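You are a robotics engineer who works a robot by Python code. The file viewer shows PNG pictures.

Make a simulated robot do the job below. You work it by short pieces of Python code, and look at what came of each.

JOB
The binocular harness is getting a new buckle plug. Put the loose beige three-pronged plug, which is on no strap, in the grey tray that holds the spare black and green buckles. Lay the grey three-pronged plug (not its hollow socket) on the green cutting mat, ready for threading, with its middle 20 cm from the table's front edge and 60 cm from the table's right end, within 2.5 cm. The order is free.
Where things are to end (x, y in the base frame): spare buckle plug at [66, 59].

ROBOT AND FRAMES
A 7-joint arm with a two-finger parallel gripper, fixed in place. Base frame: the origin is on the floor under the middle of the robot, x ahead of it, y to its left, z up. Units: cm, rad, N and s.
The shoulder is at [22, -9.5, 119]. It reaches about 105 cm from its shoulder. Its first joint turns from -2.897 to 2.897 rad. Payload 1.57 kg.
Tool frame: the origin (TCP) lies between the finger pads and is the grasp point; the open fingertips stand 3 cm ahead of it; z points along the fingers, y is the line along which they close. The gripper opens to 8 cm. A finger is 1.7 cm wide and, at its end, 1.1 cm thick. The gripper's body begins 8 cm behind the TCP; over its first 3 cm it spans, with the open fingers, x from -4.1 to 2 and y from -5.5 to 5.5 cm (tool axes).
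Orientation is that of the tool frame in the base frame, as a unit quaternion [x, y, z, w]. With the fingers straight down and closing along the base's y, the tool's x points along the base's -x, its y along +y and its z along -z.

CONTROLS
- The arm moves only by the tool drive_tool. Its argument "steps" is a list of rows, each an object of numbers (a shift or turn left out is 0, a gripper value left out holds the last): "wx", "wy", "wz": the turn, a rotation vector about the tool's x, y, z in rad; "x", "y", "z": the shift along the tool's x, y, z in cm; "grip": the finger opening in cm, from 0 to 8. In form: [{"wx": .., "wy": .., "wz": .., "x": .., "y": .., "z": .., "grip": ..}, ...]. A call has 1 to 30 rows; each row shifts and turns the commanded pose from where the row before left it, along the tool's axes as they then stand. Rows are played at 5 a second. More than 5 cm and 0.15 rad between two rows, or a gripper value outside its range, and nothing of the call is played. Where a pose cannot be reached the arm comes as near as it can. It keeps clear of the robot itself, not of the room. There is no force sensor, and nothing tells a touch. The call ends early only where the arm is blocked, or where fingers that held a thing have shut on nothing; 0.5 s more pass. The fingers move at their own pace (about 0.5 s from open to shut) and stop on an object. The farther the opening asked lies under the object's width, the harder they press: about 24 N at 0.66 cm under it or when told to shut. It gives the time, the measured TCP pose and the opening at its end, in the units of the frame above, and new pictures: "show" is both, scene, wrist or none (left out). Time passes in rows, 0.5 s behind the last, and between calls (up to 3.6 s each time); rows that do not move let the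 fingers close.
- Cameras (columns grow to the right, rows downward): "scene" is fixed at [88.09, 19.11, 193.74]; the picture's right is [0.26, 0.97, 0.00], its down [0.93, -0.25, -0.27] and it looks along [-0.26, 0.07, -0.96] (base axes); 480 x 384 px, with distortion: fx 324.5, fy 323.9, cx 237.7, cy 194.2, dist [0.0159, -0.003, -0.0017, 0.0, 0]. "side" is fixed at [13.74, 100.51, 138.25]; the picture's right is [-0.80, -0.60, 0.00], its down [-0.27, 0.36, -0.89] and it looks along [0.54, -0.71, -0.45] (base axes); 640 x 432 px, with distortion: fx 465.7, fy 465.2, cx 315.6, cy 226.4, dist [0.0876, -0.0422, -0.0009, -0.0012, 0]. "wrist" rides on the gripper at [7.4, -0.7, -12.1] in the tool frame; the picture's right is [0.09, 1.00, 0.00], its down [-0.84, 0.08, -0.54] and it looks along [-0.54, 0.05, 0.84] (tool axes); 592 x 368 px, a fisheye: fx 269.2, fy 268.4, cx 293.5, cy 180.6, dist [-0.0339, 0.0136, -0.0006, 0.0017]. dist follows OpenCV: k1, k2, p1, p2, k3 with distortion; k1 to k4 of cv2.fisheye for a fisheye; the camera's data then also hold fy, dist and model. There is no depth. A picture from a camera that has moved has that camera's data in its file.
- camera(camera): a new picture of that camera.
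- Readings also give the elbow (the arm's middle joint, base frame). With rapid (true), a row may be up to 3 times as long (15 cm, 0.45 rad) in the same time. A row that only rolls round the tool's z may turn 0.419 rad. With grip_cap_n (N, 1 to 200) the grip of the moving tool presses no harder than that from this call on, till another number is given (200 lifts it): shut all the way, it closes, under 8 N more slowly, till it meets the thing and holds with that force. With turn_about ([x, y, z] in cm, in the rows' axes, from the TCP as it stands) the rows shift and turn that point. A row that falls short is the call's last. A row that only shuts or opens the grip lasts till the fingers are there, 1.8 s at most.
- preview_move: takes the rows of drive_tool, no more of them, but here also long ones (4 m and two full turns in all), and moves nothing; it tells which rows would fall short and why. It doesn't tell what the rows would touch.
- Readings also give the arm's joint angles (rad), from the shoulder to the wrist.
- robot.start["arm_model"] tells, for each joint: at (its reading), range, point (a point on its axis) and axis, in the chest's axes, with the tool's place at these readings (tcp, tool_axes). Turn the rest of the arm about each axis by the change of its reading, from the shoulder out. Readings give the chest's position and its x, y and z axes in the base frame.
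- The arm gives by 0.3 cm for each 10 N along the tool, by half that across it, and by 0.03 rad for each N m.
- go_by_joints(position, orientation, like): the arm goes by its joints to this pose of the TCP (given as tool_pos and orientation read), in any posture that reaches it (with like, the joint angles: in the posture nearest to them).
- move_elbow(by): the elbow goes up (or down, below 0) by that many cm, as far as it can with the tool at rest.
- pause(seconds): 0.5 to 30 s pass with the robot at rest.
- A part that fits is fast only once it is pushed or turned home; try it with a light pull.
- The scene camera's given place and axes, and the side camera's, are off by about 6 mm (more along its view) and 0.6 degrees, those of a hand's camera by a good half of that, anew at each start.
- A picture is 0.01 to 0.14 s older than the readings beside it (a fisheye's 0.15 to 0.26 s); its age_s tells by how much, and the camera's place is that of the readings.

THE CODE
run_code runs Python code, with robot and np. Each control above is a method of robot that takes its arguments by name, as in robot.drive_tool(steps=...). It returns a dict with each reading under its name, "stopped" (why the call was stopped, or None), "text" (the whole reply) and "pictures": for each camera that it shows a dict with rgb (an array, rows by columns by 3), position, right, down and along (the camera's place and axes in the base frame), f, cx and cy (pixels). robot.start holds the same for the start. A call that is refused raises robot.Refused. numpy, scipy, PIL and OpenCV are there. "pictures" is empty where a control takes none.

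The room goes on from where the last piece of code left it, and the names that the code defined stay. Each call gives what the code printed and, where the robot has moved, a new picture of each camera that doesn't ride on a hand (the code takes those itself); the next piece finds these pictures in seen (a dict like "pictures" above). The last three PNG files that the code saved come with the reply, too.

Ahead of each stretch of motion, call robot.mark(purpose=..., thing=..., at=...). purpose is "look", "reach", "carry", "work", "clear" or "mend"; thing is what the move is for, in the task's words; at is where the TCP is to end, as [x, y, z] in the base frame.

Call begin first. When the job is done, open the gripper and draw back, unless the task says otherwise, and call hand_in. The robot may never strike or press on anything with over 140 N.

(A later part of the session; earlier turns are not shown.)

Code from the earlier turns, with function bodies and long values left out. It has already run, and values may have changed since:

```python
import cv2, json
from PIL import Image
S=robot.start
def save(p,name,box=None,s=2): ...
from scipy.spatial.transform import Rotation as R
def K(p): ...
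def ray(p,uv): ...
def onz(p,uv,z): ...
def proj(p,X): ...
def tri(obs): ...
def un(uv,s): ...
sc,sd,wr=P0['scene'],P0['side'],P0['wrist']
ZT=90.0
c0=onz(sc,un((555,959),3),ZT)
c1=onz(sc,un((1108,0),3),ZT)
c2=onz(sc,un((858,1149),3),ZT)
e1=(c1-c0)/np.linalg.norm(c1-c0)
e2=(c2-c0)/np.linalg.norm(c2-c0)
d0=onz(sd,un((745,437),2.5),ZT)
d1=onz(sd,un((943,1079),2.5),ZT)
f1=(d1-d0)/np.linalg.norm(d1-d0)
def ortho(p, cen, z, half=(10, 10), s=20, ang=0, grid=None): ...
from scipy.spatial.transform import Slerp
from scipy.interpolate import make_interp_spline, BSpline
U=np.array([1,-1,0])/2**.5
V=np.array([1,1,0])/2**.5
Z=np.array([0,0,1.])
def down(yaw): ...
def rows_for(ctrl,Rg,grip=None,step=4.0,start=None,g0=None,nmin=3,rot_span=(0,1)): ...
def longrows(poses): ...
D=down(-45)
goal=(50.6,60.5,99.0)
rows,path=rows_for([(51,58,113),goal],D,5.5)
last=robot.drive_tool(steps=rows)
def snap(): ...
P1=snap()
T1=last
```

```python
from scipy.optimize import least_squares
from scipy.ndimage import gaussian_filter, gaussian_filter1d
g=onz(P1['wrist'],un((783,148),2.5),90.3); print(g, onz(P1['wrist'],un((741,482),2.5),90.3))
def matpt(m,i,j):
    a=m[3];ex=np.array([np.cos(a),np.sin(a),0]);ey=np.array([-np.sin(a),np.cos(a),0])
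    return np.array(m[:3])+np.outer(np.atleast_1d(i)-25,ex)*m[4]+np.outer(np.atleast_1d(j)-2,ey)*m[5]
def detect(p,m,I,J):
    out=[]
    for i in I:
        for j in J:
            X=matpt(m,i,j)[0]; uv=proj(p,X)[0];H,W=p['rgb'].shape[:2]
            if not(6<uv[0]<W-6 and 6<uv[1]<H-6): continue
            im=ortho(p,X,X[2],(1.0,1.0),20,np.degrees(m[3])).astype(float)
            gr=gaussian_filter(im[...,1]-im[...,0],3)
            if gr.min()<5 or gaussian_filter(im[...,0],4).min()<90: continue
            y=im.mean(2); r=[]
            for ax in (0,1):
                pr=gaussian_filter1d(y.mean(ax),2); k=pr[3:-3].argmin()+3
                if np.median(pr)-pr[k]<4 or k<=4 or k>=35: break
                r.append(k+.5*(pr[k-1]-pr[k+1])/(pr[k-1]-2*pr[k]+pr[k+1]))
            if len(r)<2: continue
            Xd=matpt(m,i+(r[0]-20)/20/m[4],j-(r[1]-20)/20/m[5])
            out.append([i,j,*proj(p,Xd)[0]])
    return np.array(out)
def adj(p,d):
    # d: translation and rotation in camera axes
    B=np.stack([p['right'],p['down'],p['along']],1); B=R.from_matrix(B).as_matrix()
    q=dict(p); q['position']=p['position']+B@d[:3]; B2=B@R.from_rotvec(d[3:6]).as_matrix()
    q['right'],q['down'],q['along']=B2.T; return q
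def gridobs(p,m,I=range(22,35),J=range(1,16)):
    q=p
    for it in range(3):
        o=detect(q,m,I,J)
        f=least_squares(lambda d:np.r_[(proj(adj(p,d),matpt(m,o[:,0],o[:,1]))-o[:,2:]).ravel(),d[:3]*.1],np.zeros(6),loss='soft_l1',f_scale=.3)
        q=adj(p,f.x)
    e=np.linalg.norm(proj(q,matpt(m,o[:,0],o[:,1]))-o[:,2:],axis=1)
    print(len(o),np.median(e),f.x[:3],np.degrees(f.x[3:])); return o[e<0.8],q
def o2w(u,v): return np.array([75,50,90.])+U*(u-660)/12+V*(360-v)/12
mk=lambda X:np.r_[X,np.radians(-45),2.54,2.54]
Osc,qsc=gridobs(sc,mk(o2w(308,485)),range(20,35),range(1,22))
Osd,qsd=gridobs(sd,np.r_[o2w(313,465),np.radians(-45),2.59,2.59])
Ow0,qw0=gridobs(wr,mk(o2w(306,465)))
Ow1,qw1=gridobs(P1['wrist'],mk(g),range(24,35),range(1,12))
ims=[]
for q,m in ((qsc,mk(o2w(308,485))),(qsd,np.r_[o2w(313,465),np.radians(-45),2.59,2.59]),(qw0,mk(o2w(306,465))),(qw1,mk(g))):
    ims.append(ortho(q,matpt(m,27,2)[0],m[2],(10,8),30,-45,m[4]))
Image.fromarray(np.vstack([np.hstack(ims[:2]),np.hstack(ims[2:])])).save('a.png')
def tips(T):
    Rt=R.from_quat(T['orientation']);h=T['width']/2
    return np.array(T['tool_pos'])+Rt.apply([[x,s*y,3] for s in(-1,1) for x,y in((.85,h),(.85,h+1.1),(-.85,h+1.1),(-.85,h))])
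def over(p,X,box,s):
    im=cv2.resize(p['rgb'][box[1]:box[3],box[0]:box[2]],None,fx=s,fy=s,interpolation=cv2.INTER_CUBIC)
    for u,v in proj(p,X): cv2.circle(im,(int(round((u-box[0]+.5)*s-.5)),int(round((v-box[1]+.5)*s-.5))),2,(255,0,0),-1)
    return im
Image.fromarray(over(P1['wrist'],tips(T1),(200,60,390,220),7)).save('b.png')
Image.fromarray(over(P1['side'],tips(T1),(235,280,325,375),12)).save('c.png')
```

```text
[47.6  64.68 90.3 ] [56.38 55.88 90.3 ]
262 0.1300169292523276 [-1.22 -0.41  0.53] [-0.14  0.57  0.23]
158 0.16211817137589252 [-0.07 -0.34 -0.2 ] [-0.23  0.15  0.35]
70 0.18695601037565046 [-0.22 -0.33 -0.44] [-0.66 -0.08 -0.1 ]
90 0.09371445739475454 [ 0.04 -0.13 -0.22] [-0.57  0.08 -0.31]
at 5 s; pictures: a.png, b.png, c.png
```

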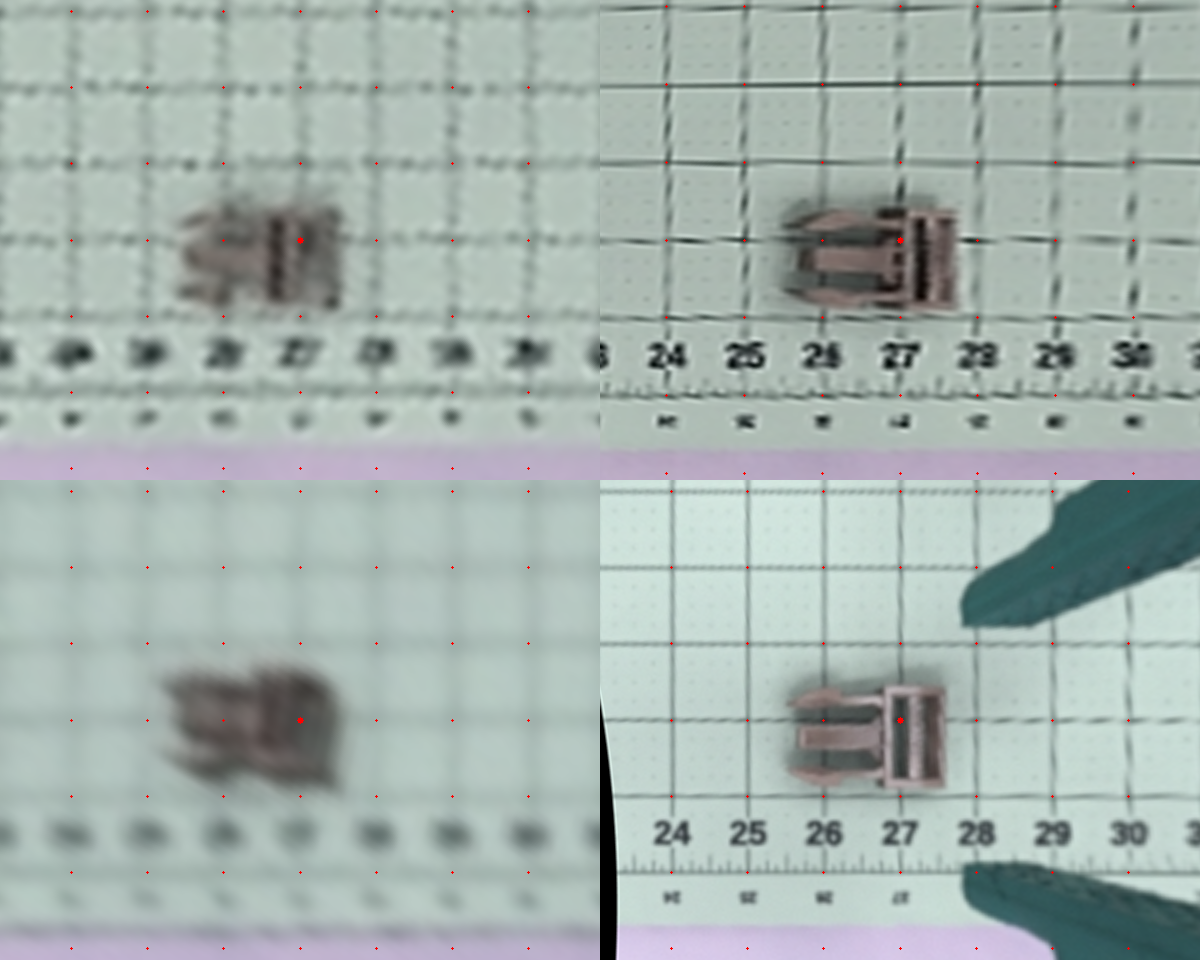

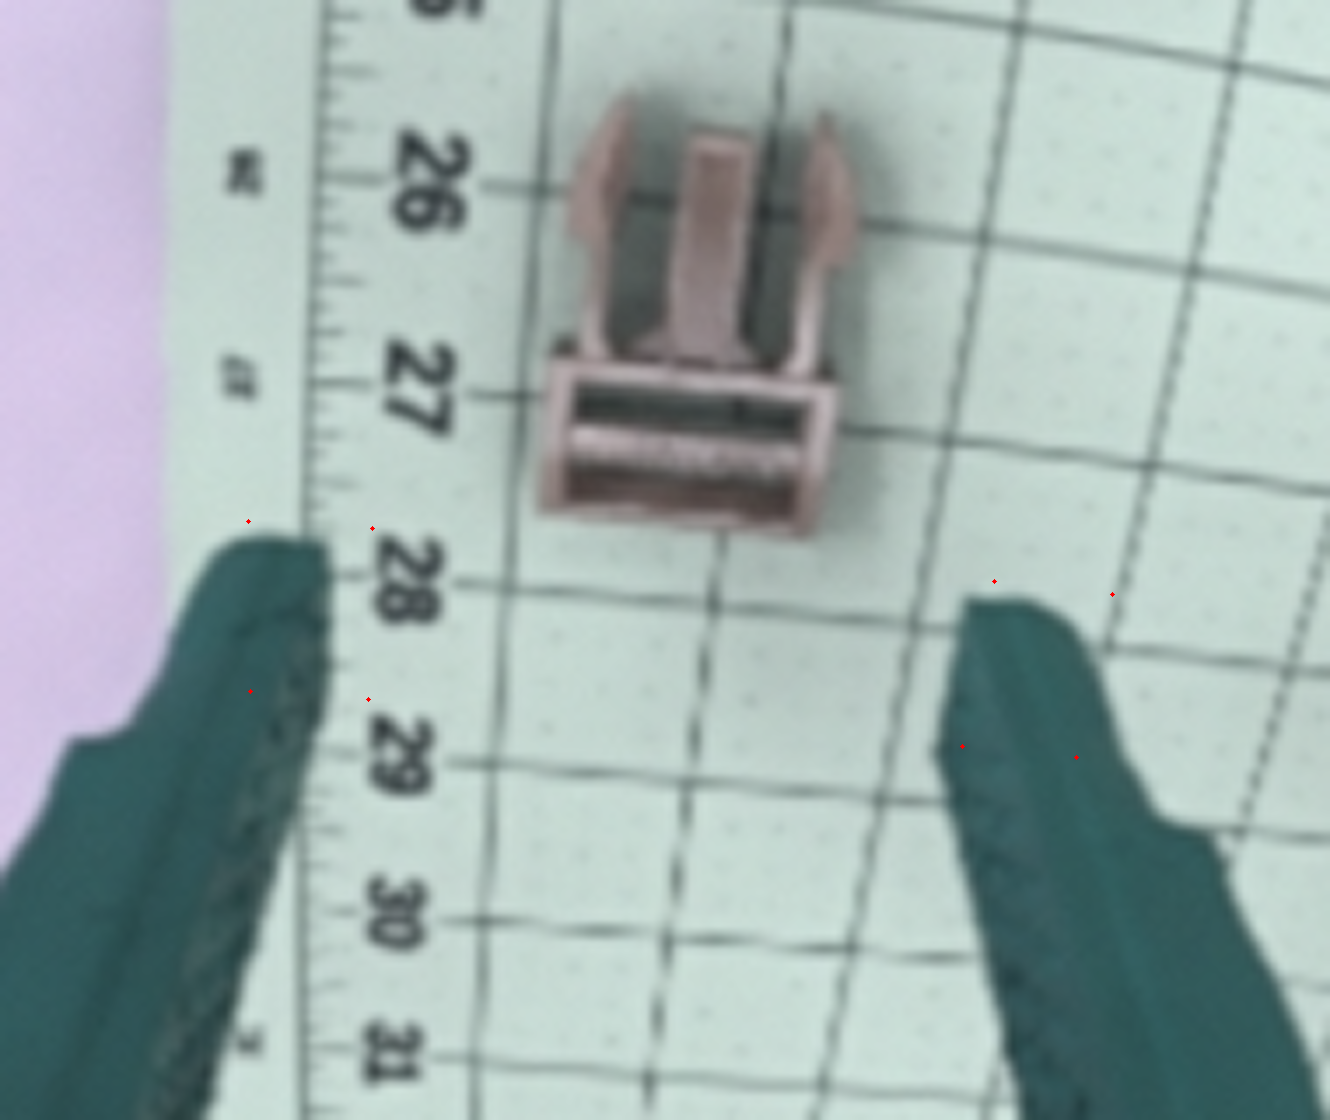

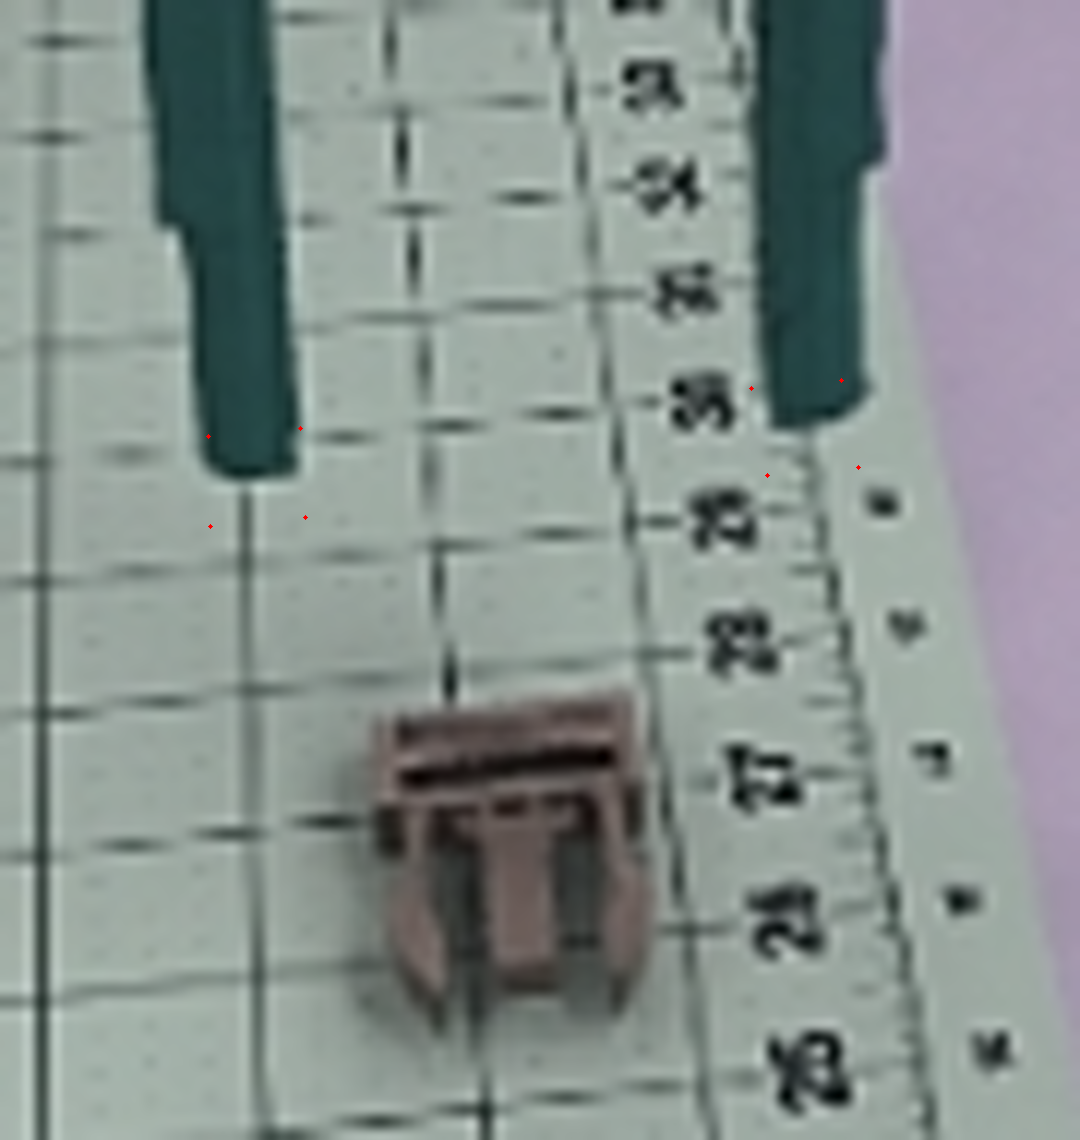

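```python
def px(uv,box,s): return np.array([(uv[0]+.5)/s-.5+box[0],(uv[1]+.5)/s-.5+box[1]])
FW=[((1,-1),px((327,543),(200,60),7)),((-1,-1),px((327,698),(200,60),7)),((1,1),px((967,598),(200,60),7)),((-1,1),px((937,752),(200,60),7))]
FS=[((1,1),px((298,476),(235,280),12)),((1,-1),px((772,430),(235,280),12))]
WV=[(wr,Ow0),(P1['wrist'],Ow1)]
def unpack(x): return np.r_[x[:4],x[4],x[4]],x[5:11],x[11:17],x[17:23],x[23:26],x[26:].reshape(-1,6)
def resid(x):
    m,dsc,dsd,dw,fg,dv=unpack(x);r=[]
    for p,o in [(adj(sc,dsc),Osc),(adj(sd,dsd),Osd)]+[(adj(adj(p,dw),dv[k]),o) for k,(p,o) in enumerate(WV)]:
        r.append((proj(p,matpt(m,o[:,0],o[:,1]))-o[:,2:]).ravel()/.3)
    Rt=R.from_quat(T1['orientation']);h=T1['width']/2+fg[1]
    for F,p in((FW,adj(P1['wrist'],dw)),(FS,adj(sd,dsd))):
        for (a,b),uv in F: r.append((proj(p,np.array(T1['tool_pos'])+Rt.apply([a*fg[0],b*h,3+fg[2]]))[0]-uv)/.5)
    s=np.r_[.6,.6,.9,[.0105]*3]
    r+= [dsc/s,dsd/s,dw/(s*.55),[(m[4]-2.54)/.01,(fg[0]-.82)/.07,fg[1]/.07,fg[2]/.01],(dv/np.r_[[.05]*3,[.002]*3]).ravel()]
    return np.concatenate(r)
x0=np.r_[g,np.radians(-45),2.54,np.zeros(18),.82,0,0,np.zeros(12)]
fit=least_squares(resid,x0,x_scale='jac'); m,dsc,dsd,dw,fg,dv=unpack(fit.x)
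sig=np.sqrt(np.diag(np.linalg.inv(fit.jac.T@fit.jac)))
np.set_printoptions(precision=3)
print(m,np.degrees(m[3]),sig[:5]);print(dsc,dsd,dw,fg,dv,sep='\n');print(fit.fun[-46:])
SC,SD=adj(sc,dsc),adj(sd,dsd);W0=adj(adj(wr,dw),dv[0]);W1=adj(adj(P1['wrist'],dw),dv[1])
O=np.array([75,50,0.])
uvz=lambda X:np.array([(X-O)@U,(X-O)@V,X[2]])
xyz=lambda u,v,z:O+u*U+v*V+z*Z
for n,a,b in [('body front -V',(552,360),(640,783)),('body front +V',(838,386),(374,803)),('rear -V',(540,512),(630,692)),('rear +V',(815,537),(374,712))]:
    X,e=tri([(W1,px(a,(200,60),7)),(SD,px(b,(235,280),12))]);print(n,X,uvz(X),e)
print('tcp',uvz(np.array(last['tool_pos'])))
zb=m[2]+1.0
Image.fromarray(np.hstack([ortho(p,last['tool_pos'],zb,(5,5),45,-45,1) for p in(W1,SD,SC)])).save('a.png')
Image.fromarray(np.vstack([np.hstack([ortho(p,xyz(37,-10,0),z,(11,10),22,-45,1) for p in(W0,SD,SC)]) for z in (m[2]+1,m[2]+2.6)])).save('b.png')
```

```text
[47.749 64.901 90.238 -0.783  2.529  2.529] -44.884369313259086 [0.075 0.075 0.096 0.002 0.004]
[ 0.708 -0.07   0.639 -0.002  0.009  0.002]
[-0.005  0.329  0.469 -0.004  0.001  0.005]
[ 0.278 -0.225 -0.109 -0.009  0.003 -0.005]
[ 0.795  0.084 -0.   ]
[[-0.008  0.006 -0.021 -0.001  0.001  0.001]
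 [ 0.021  0.005  0.011 -0.001 -0.    -0.002]]
[ 0.525 -0.232 -0.153  0.394 -0.247  0.009 -0.22  -0.357 -0.596 -0.197
  0.155 -0.117  1.179 -0.117  0.71  -0.219  0.9    0.197 -0.009  0.548
  0.521 -0.382  0.081  0.479  0.843 -0.681 -0.221 -1.62   0.468 -0.933
 -1.069 -0.36   1.202 -0.025 -0.164  0.116 -0.428 -0.476  0.327  0.546
  0.414  0.099  0.225 -0.278 -0.059 -0.814]
body front -V [49.263 60.306 90.988] [-25.487 -10.912  90.988] [0.01, 0.01]
body front +V [51.467 62.64  91.177] [-25.578  -7.703  91.177] [0.03, 0.03]
rear -V [50.667 58.879 90.707] [-23.484 -10.928  90.707] [0.02, 0.02]
rear +V [52.858 61.227 90.907] [-23.596  -7.718  90.907] [0.03, 0.03]
tcp [-24.636  -9.829  99.09 ]
at 5 s; pictures: a.png, b.png
```

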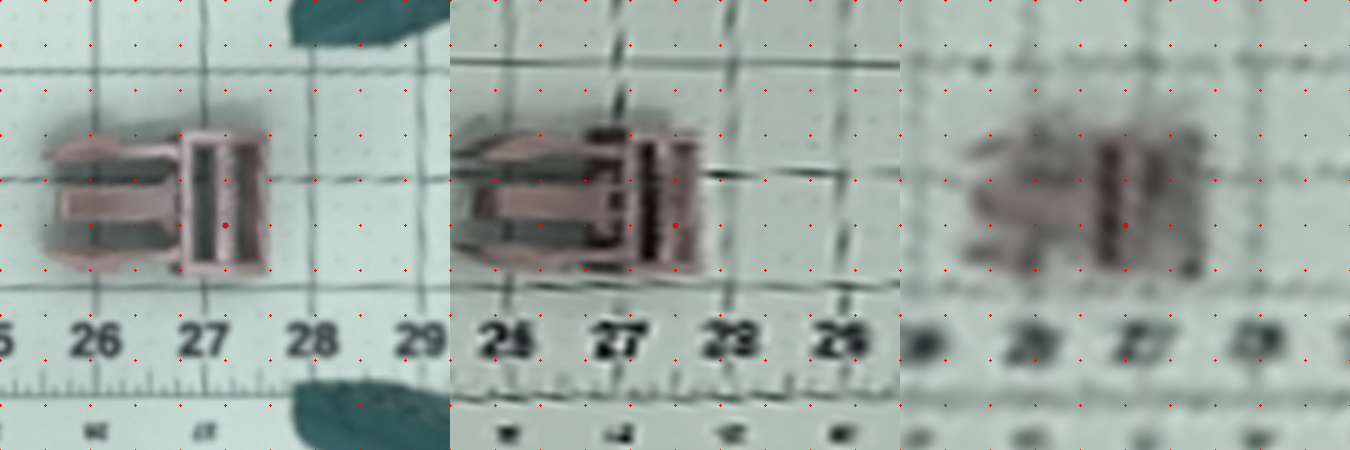

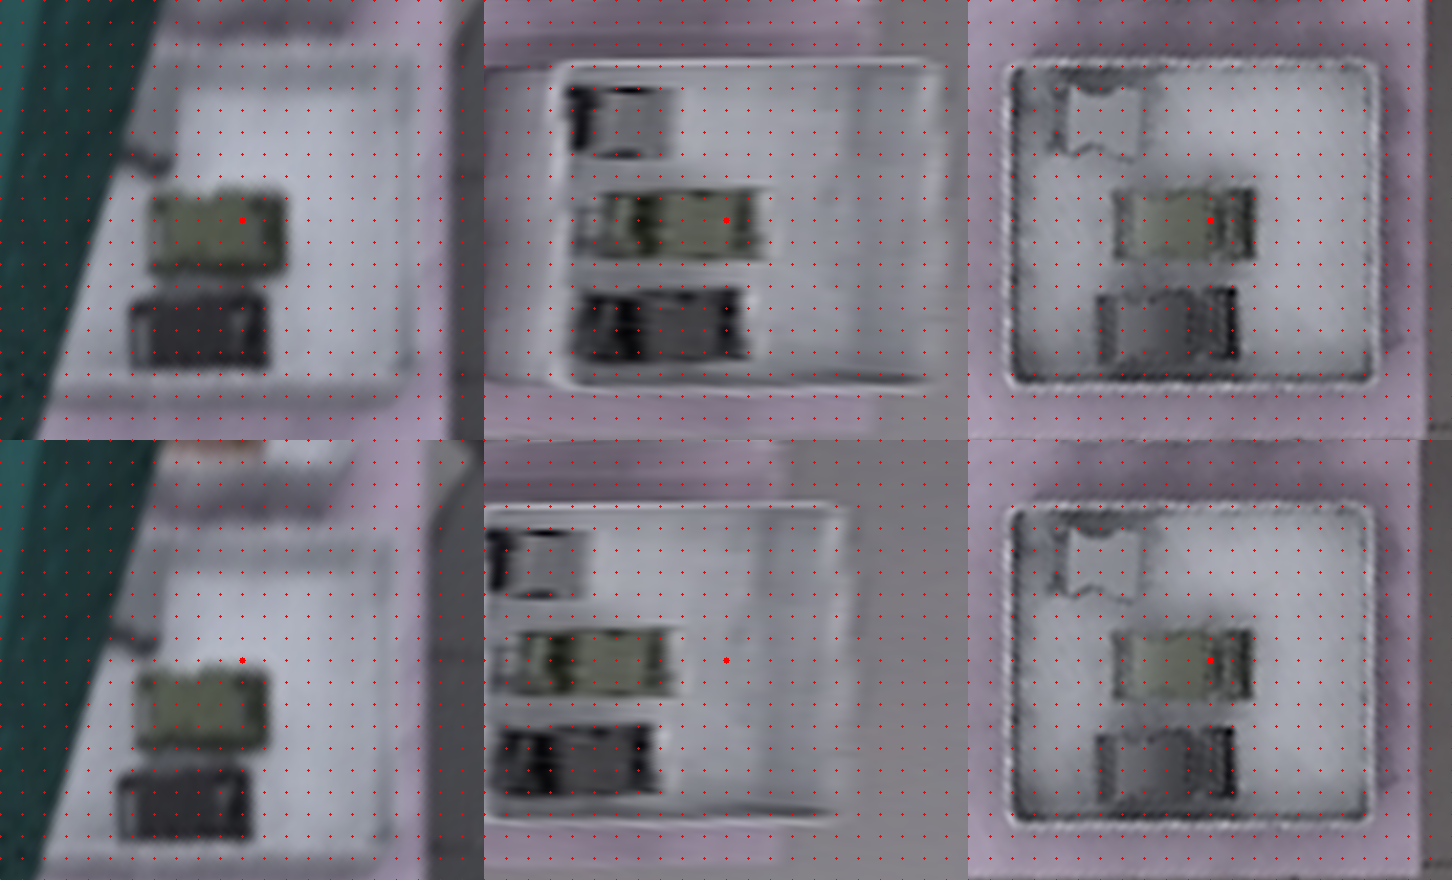

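```python
goal=xyz(-24.8,-9.32,93.42); Rg=down(-44)
rows,path=rows_for([xyz(-24.8,-9.32,96.5),goal],Rg,5.5,step=1.8)
robot.mark(purpose='reach',thing='loose beige three-pronged plug',at=[float(a) for a in goal])
last=robot.drive_tool(steps=rows); print(len(rows),goal,last['text'])
P2=snap();T2=last
Image.fromarray(over(adj(P2['wrist'],dw),tips(T2),(200,60,390,220),6)).save('b.png')
Image.fromarray(over(adj(P2['side'],dsd),tips(T2),(235,300,325,385),10)).save('c.png')
```

```text
6 [50.874 60.946 93.42 ] time_s: 6.8
tool_pos: [50.96, 61.0, 93.17]
orientation: [0.376, 0.927, -0.003, -0.003]
width: 5.48
joint angles: [-1.098, 1.159, 0.192, 0.979, -0.532, 1.203, 1.723]
elbow: [40.35, 27.59, 132.62]
joints allow a turn about the tool's z of: [2.094, -4.887]
chest position: [22.14, 0.18, 118.99]
chest axes: [[1.0, 0.0, -0.0009], [0.0, 1.0, -0.0011], [0.0009, 0.0011, 1.0]]
at 7 s; pictures: scene, side, b.png, c.png
```

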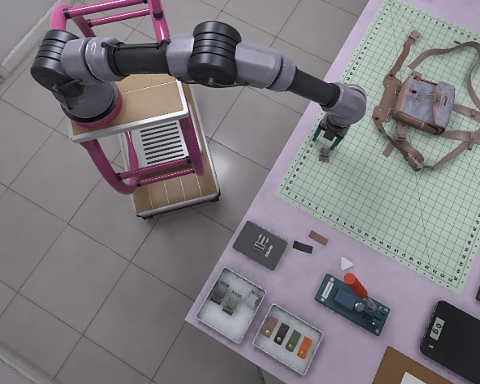

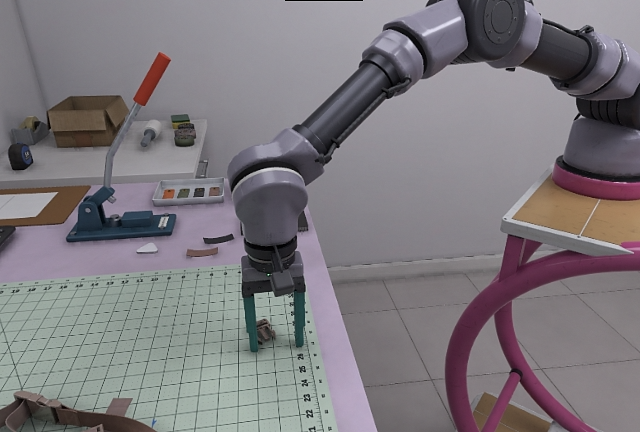

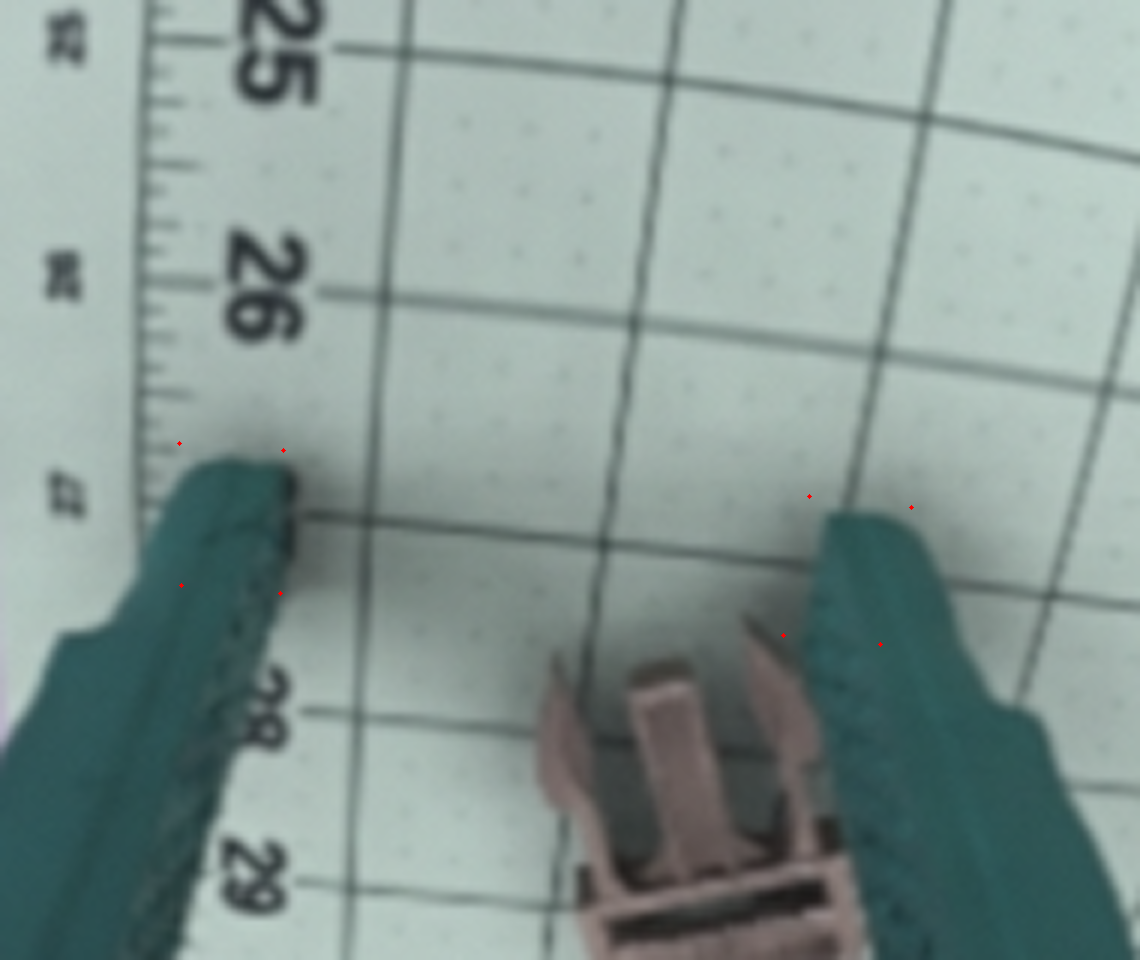

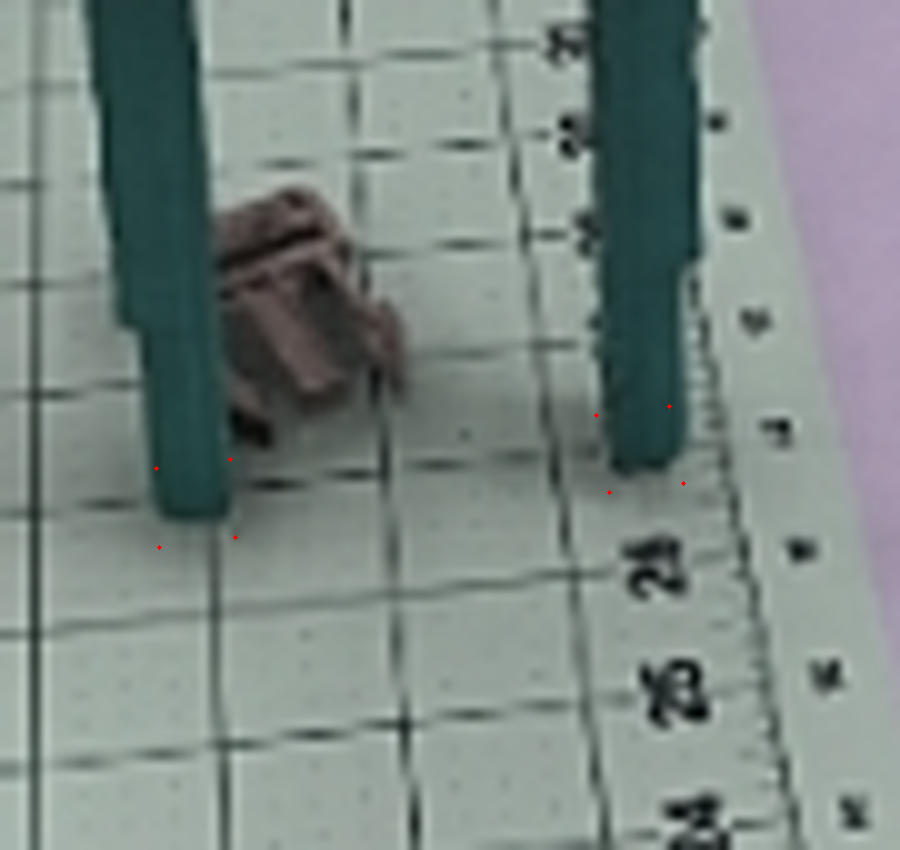

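```python
P3=snap(); print(robot.camera(camera='wrist')['text'])
Ow2,qw2=gridobs(adj(P3['wrist'],dw),m,range(24,35),range(1,9))
W2=qw2
save(P3['wrist'],'a.png',None,2.5)
cen=xyz(-20.5,-7.5,0)
Image.fromarray(np.hstack([ortho(p,cen,91.1,(5,5),45,-45,1) for p in(W2,adj(P3['side'],dsd),adj(P3['scene'],dsc))])).save('b.png')
print(np.abs(gaussian_filter(P3['wrist']['rgb'].astype(float)-P2['wrist']['rgb'],(2,2,0)))[150:240,280:360].max())
```

```text
taken
50 0.09167076562424231 [-0.178  0.183 -0.322] [ 0.078  0.047 -0.032]
2.9673268699936868
at 7 s; pictures: a.png, b.png
```

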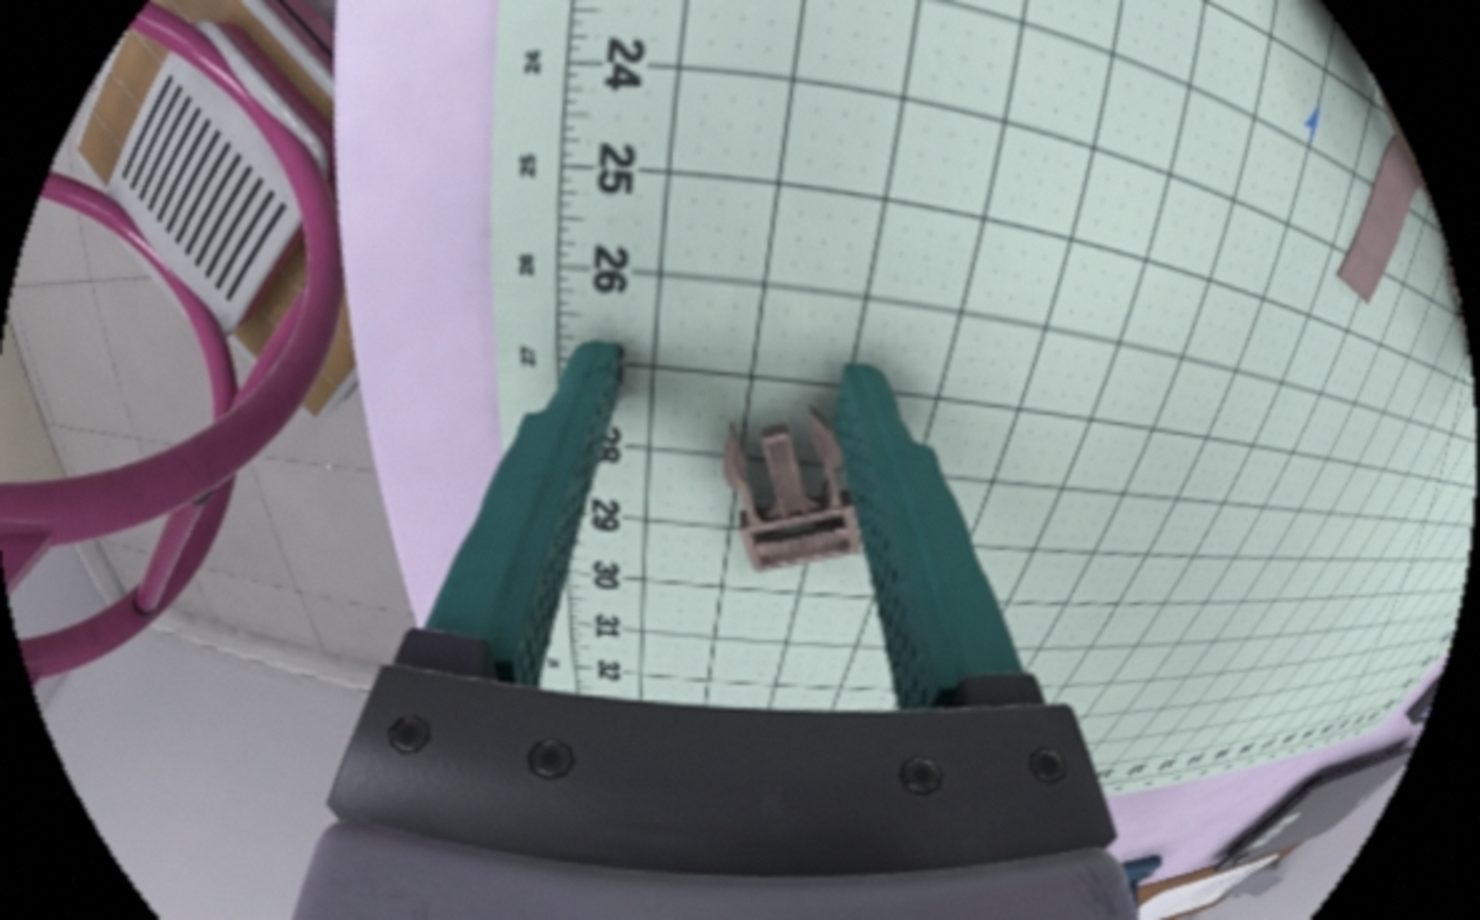

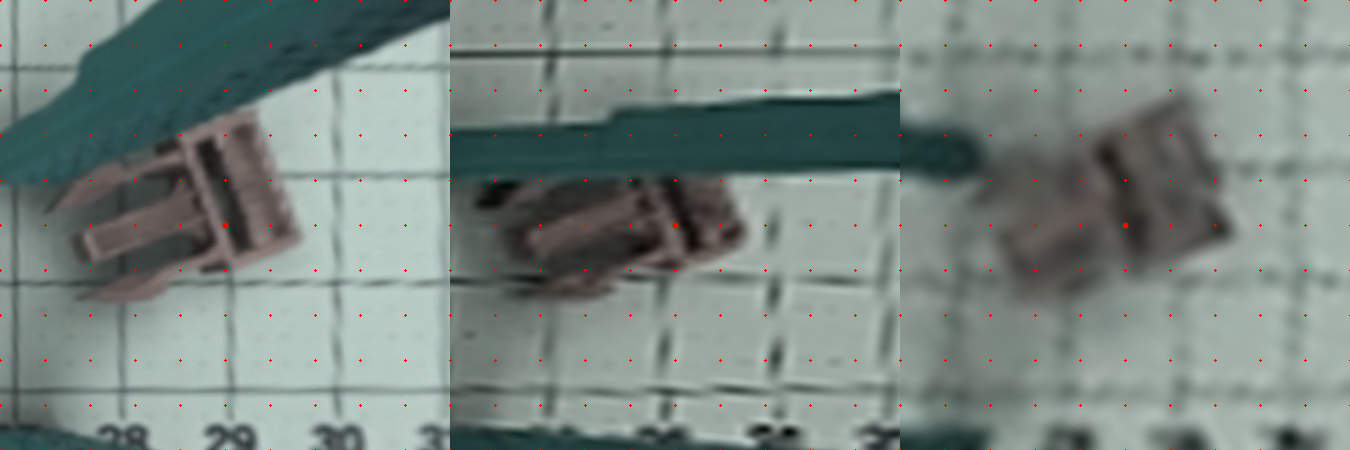

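```python
def camR(p): return R.from_matrix(np.stack([p['right'],p['down'],p['along']],1))
def truepose(T,pw,q):
    a=adj(pw,dw); dR=camR(q)*camR(a).inv()
    return q['position']+dR.apply(np.array(T['tool_pos'])-a['position']), dR*R.from_quat(T['orientation'])
tp=truepose(last,P3['wrist'],W2); print(uvz(tp[0]),np.degrees((tp[1]*down(0).inv()).as_rotvec()))
goal=xyz(-20.14,-6.69,93.46); Rg=down(-24); u0=uvz(tp[0])
rows,path=rows_for([xyz(u0[0],u0[1],95.8),xyz(-20.14,-6.69,95.8),goal],Rg,5.5,step=1.5,start=tp,rot_span=(.15,.85))
robot.mark(purpose='mend',thing='loose beige three-pronged plug',at=[float(a) for a in goal])
last=robot.drive_tool(steps=rows); print(len(rows),goal,last['text'])
P4=snap();T4=last
o,W4=gridobs(adj(P4['wrist'],dw),m,range(24,35),range(1,9))
tp=truepose(last,P4['wrist'],W4); print(uvz(tp[0]),np.degrees((tp[1]*down(0).inv()).as_rotvec()))
Image.fromarray(over(adj(P4['wrist'],dw),tips(T4),(200,60,390,220),6)).save('b.png')
Image.fromarray(over(adj(P4['side'],dsd),tips(T4),(215,285,305,370),10)).save('c.png')
```

```text
[-24.799  -9.388  93.53 ] [ -0.308   0.423 -44.104]
9 [56.028 59.511 93.46 ] time_s: 9.6
tool_pos: [55.9, 59.58, 93.23]
orientation: [0.209, 0.978, 0.0, 0.0]
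width: 5.48
joint angles: [-1.014, 1.183, 0.241, 0.935, -0.597, 1.229, 1.318]
elbow: [43.07, 26.65, 131.88]
joints allow a turn about the tool's z of: [2.443, -4.538]
chest position: [22.14, 0.17, 118.99]
chest axes: [[1.0, 0.0, -0.0009], [0.0, 1.0, -0.001], [0.0009, 0.001, 1.0]]
43 0.07177879695713134 [-0.139  0.225  0.097] [-0.026 -0.011  0.045]
[-19.996  -6.747  93.276] [  0.013  -0.028 -24.169]
at 10 s; pictures: scene, side, b.png, c.png
```

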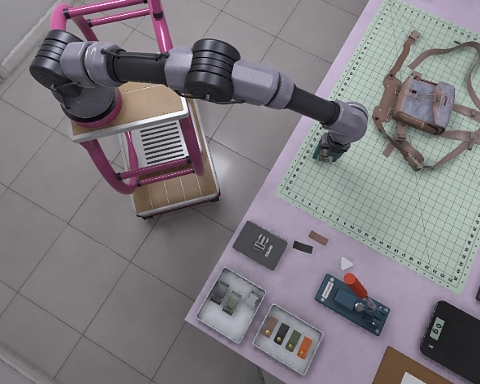

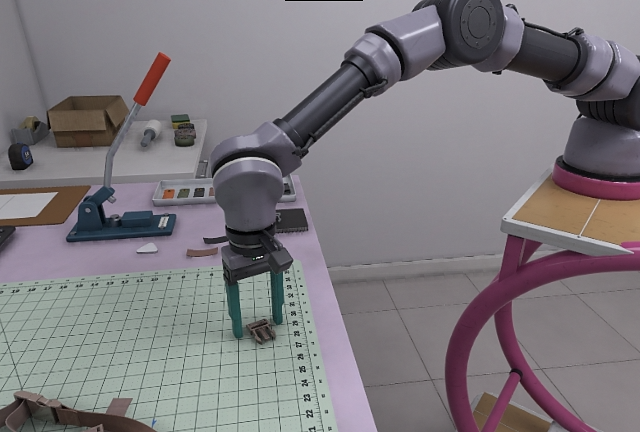

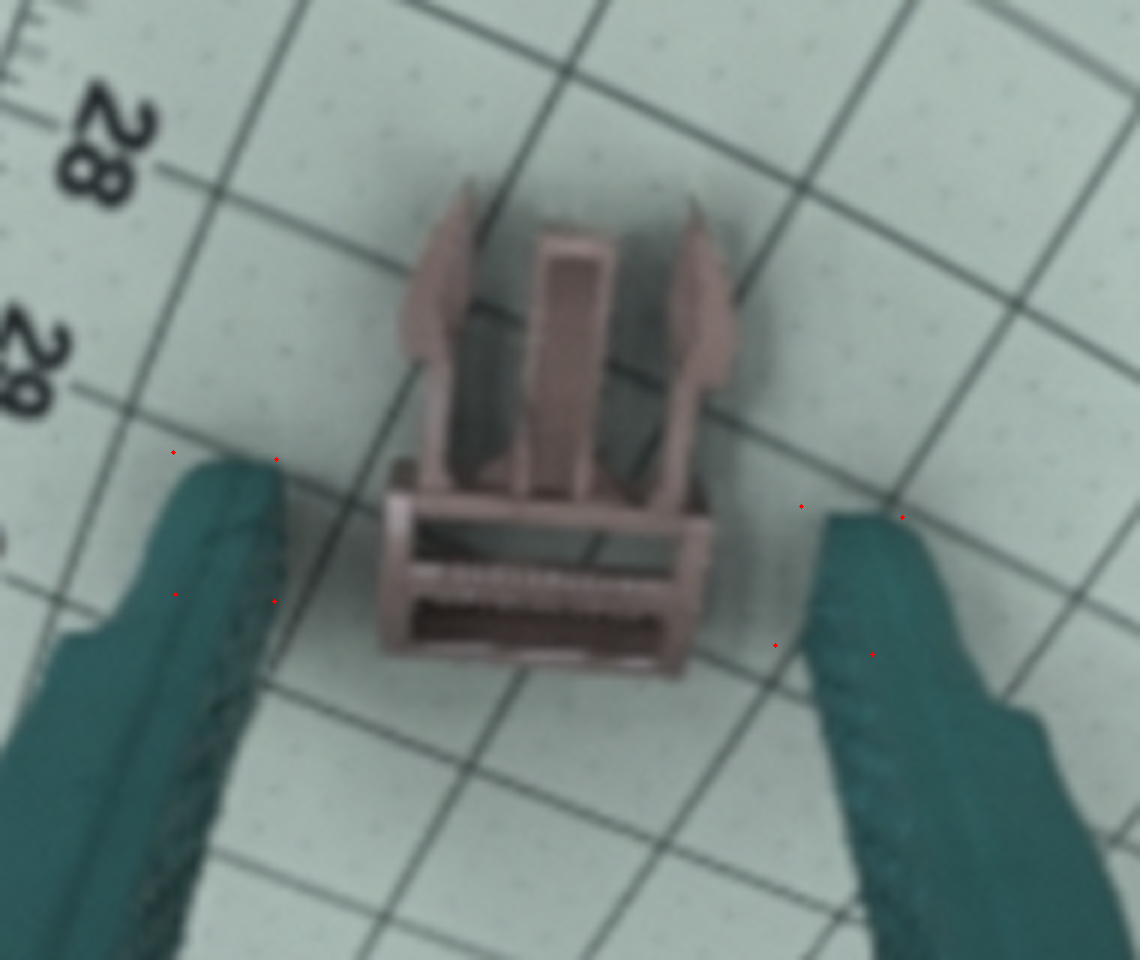

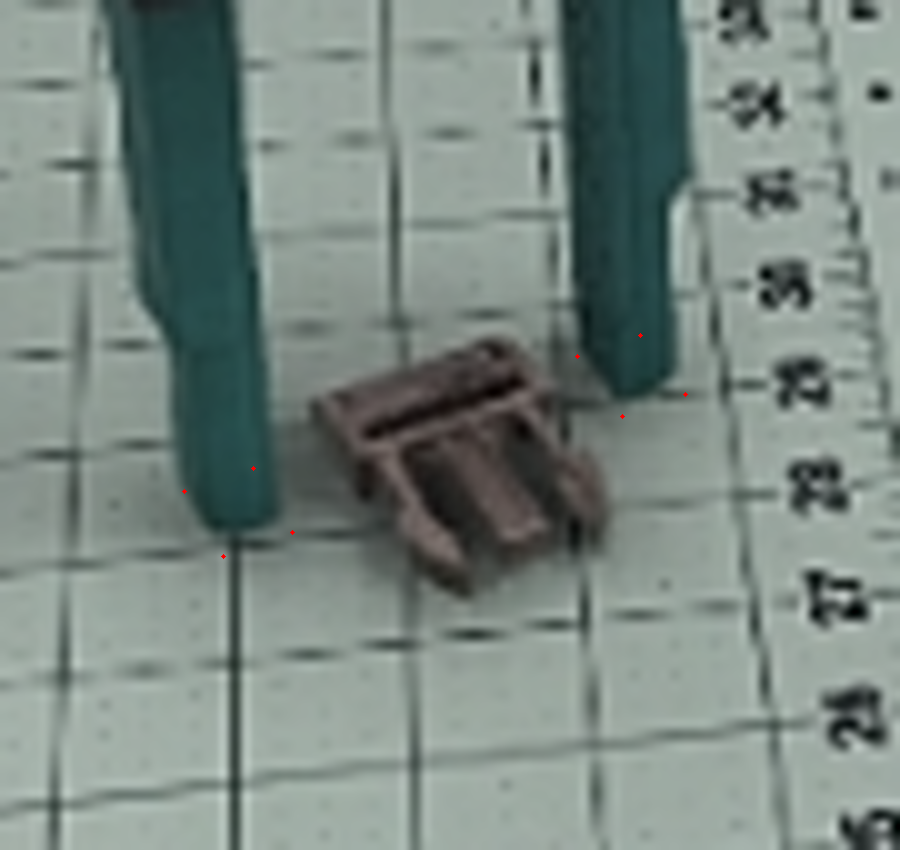

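```python
robot.mark(purpose='reach',thing='loose beige three-pronged plug',at=[float(a) for a in goal])
last=robot.drive_tool(steps=[{'grip':0}]); print(last['text'])
P5=snap();T5=last
o,W5=gridobs(adj(P5['wrist'],dw),m,range(24,35),range(1,9))
tp=truepose(last,P5['wrist'],W5); print(uvz(tp[0]),np.degrees((tp[1]*down(0).inv()).as_rotvec()))
Image.fromarray(over(adj(P5['wrist'],dw),tips(T5),(200,60,390,220),6)).save('b.png')
def rect(a,b,c,d,n=8):
    t=np.linspace(0,1,n);return np.vstack([np.c_[a+(b-a)*t,[c]*n],np.c_[a+(b-a)*t,[d]*n],np.c_[[a]*n,c+(d-c)*t],np.c_[[b]*n,c+(d-c)*t]])
foot=np.vstack([rect(-3.0,1.2,-1.6,1.6),rect(-4,-3,-1.1,1.1),rect(-.85,.85,-3.2,3.2)])
def dbox(p,a,b,c,d): return np.hypot(np.maximum(np.maximum(a-p[:,0],p[:,0]-b),0),np.maximum(np.maximum(c-p[:,1],p[:,1]-d),0)).min()
def place(u,v,a):
    c,s=np.cos(np.radians(a)),np.sin(np.radians(a));return foot@np.array([[c,s],[-s,c]])+[u,v]
def clear(u,v,a):
    p=place(u,v,a);return min(44.1-p[:,0].max(),-3.2-p[:,1].max(),p[:,1].min()+17.2,dbox(p,32.6,39.1,-11.9,-8.5),dbox(p,29.8,34.2,-7.2,-3.9),dbox(p,31.8,38.3,-16.6,-13))
for a in range(-100,101,10):
    print(a,np.round(max((clear(u,v,a),u,v) for u in np.arange(36,44,.1) for v in np.arange(-12,-4,.1)),2))
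```

```text
time_s: 10.8
tool_pos: [55.94, 59.54, 93.2]
orientation: [0.209, 0.978, 0.001, 0.002]
width: 3.23
joint angles: [-1.014, 1.18, 0.239, 0.942, -0.597, 1.223, 1.323]
elbow: [43.13, 26.59, 131.76]
joints allow a turn about the tool's z of: [2.443, -4.538]
chest position: [22.14, 0.17, 118.99]
chest axes: [[1.0, 0.0, -0.0009], [0.0, 1.0, -0.001], [0.0009, 0.001, 1.0]]
44 0.09111932751716287 [-0.135  0.01  -0.148] [ 0.015  0.088 -0.014]
[-20.241  -6.867  93.327] [  0.182  -0.223 -24.065]
-100 [ 0.1 40.7 -7.5]
-90 [ 0.1 40.8 -7.3]
-80 [ 0.  40.8 -7.4]
-70 [ 0.  40.8 -7.4]
-60 [ 0.  40.9 -7.3]
-50 [ 0.  41.1 -7. ]
-40 [ 0.  41.3 -6.7]
-30 [ 0.16 41.6  -6.6 ]
-20 [ 0.57 41.6  -7.1 ]
-10 [ 0.45 42.1  -7.  ]
0 [ 0.4 42.5 -6.8]
10 [ 0.1 42.5 -6.6]
20 [ 0.  42.2 -6.5]
30 [ 0.  41.7 -6.4]
40 [ 0.  41.3 -6.2]
50 [ 0.  41.1 -6. ]
60 [ 0.  40.9 -5.6]
70 [ 0.  40.8 -5.1]
80 [ 0.04 40.7  -4.7 ]
90 [ 0.3 40.5 -4.8]
100 [ 0.34 40.4  -5.  ]
at 11 s; pictures: scene, side, b.png
```

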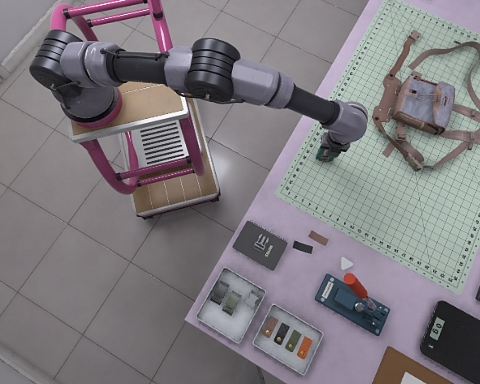

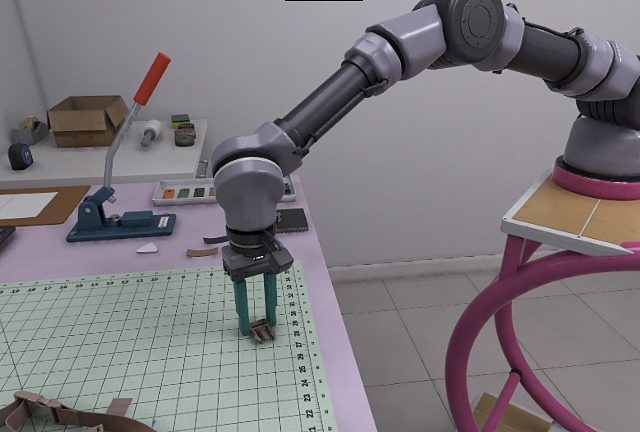

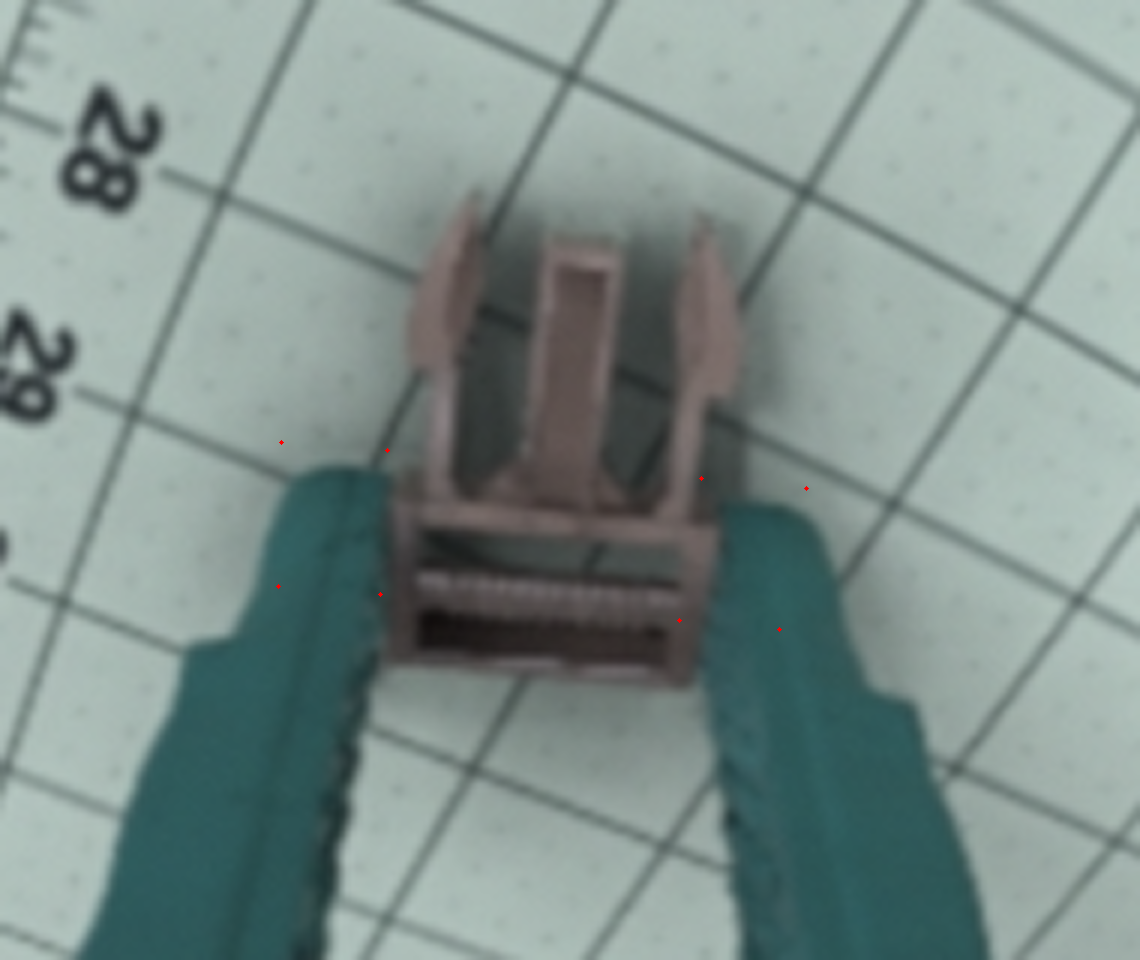

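```python
a1=adj(P1['wrist'],dw)
ct_p=camR(a1).inv().apply(np.array(T1['tool_pos'])-a1['position']); ct_R=camR(a1).inv()*R.from_quat(T1['orientation'])
def toolfrom(q): return q['position']+camR(q).apply(ct_p), camR(q)*ct_R
def show(tp): print(uvz(tp[0]),np.degrees((tp[1]*down(0).inv()).as_rotvec()))
for q in (W2,W4,W5): show(toolfrom(q))
tp=toolfrom(W5); hgrip=tp[0][2]-m[2]; print('tcp over support',hgrip)
u0=uvz(tp[0]); goal=xyz(41.7,-7.1,97.0); Rg=down(-63)
rows,path=rows_for([xyz(u0[0],u0[1],101),xyz(15,-15,103),xyz(41.7,-7.5,102),goal],Rg,None,step=4,start=tp,rot_span=(.08,.9))
print(np.array([uvz(q) for q in path]).round(1))
pv=robot.preview_move(steps=rows)['text'];print(pv)
if pv.startswith('every row'):
    robot.mark(purpose='carry',thing='loose beige three-pronged plug',at=[float(a) for a in goal])
    last=robot.drive_tool(steps=rows); print(len(rows),goal,last['text'])
    P6=snap();T6=last
    save(P6['wrist'],'a.png',None,2.5)
    Image.fromarray(over(adj(P6['side'],dsd),tips(T6),(215,130,325,240),9)).save('c.png')
```

```text
[-24.777  -9.285  93.707] [ -0.311   0.202 -44.038]
[-20.132  -6.613  93.447] [  0.032  -0.028 -23.996]
[-20.169  -6.681  93.466] [  0.14   -0.217 -23.998]
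tcp over support 3.227620546862852
[[-20.2  -6.7  93.9]
 [-19.7  -6.8  95.7]
 [-17.9  -7.2  98.1]
 [-14.6  -8.   99.9]
 [-10.9  -8.9 101. ]
 [ -7.2  -9.8 101.6]
 [ -3.4 -10.6 101.9]
 [  0.4 -11.5 102.2]
 [  4.3 -12.2 102.3]
 [  8.1 -12.7 102.5]
 [ 12.  -13.  102.6]
 [ 16.  -13.  102.7]
 [ 19.9 -12.8 102.7]
 [ 23.7 -12.3 102.6]
 [ 27.6 -11.5 102.5]
 [ 31.3 -10.4 102.3]
 [ 35.1  -9.3 101.8]
 [ 38.6  -8.3 100.8]
 [ 41.   -7.5  99.1]
 [ 41.7  -7.1  97.5]
 [ 41.7  -7.1  97. ]]
every row is in reach
21 [99.466 15.493 97.   ] time_s: 16.0
tool_pos: [99.15, 15.44, 96.79]
orientation: [0.524, 0.852, -0.001, 0.002]
width: 3.23
joint angles: [-0.297, 1.297, 0.063, 0.574, -0.508, 1.51, 0.995]
elbow: [63.22, 3.15, 126.81]
joints allow a turn about the tool's z of: [2.094, -4.014]
chest position: [22.11, 0.02, 118.92]
chest axes: [[1.0, 0.0, -0.0013], [0.0, 1.0, 0.0], [0.0013, 0.0, 1.0]]
at 16 s; pictures: scene, side, a.png, c.png
```

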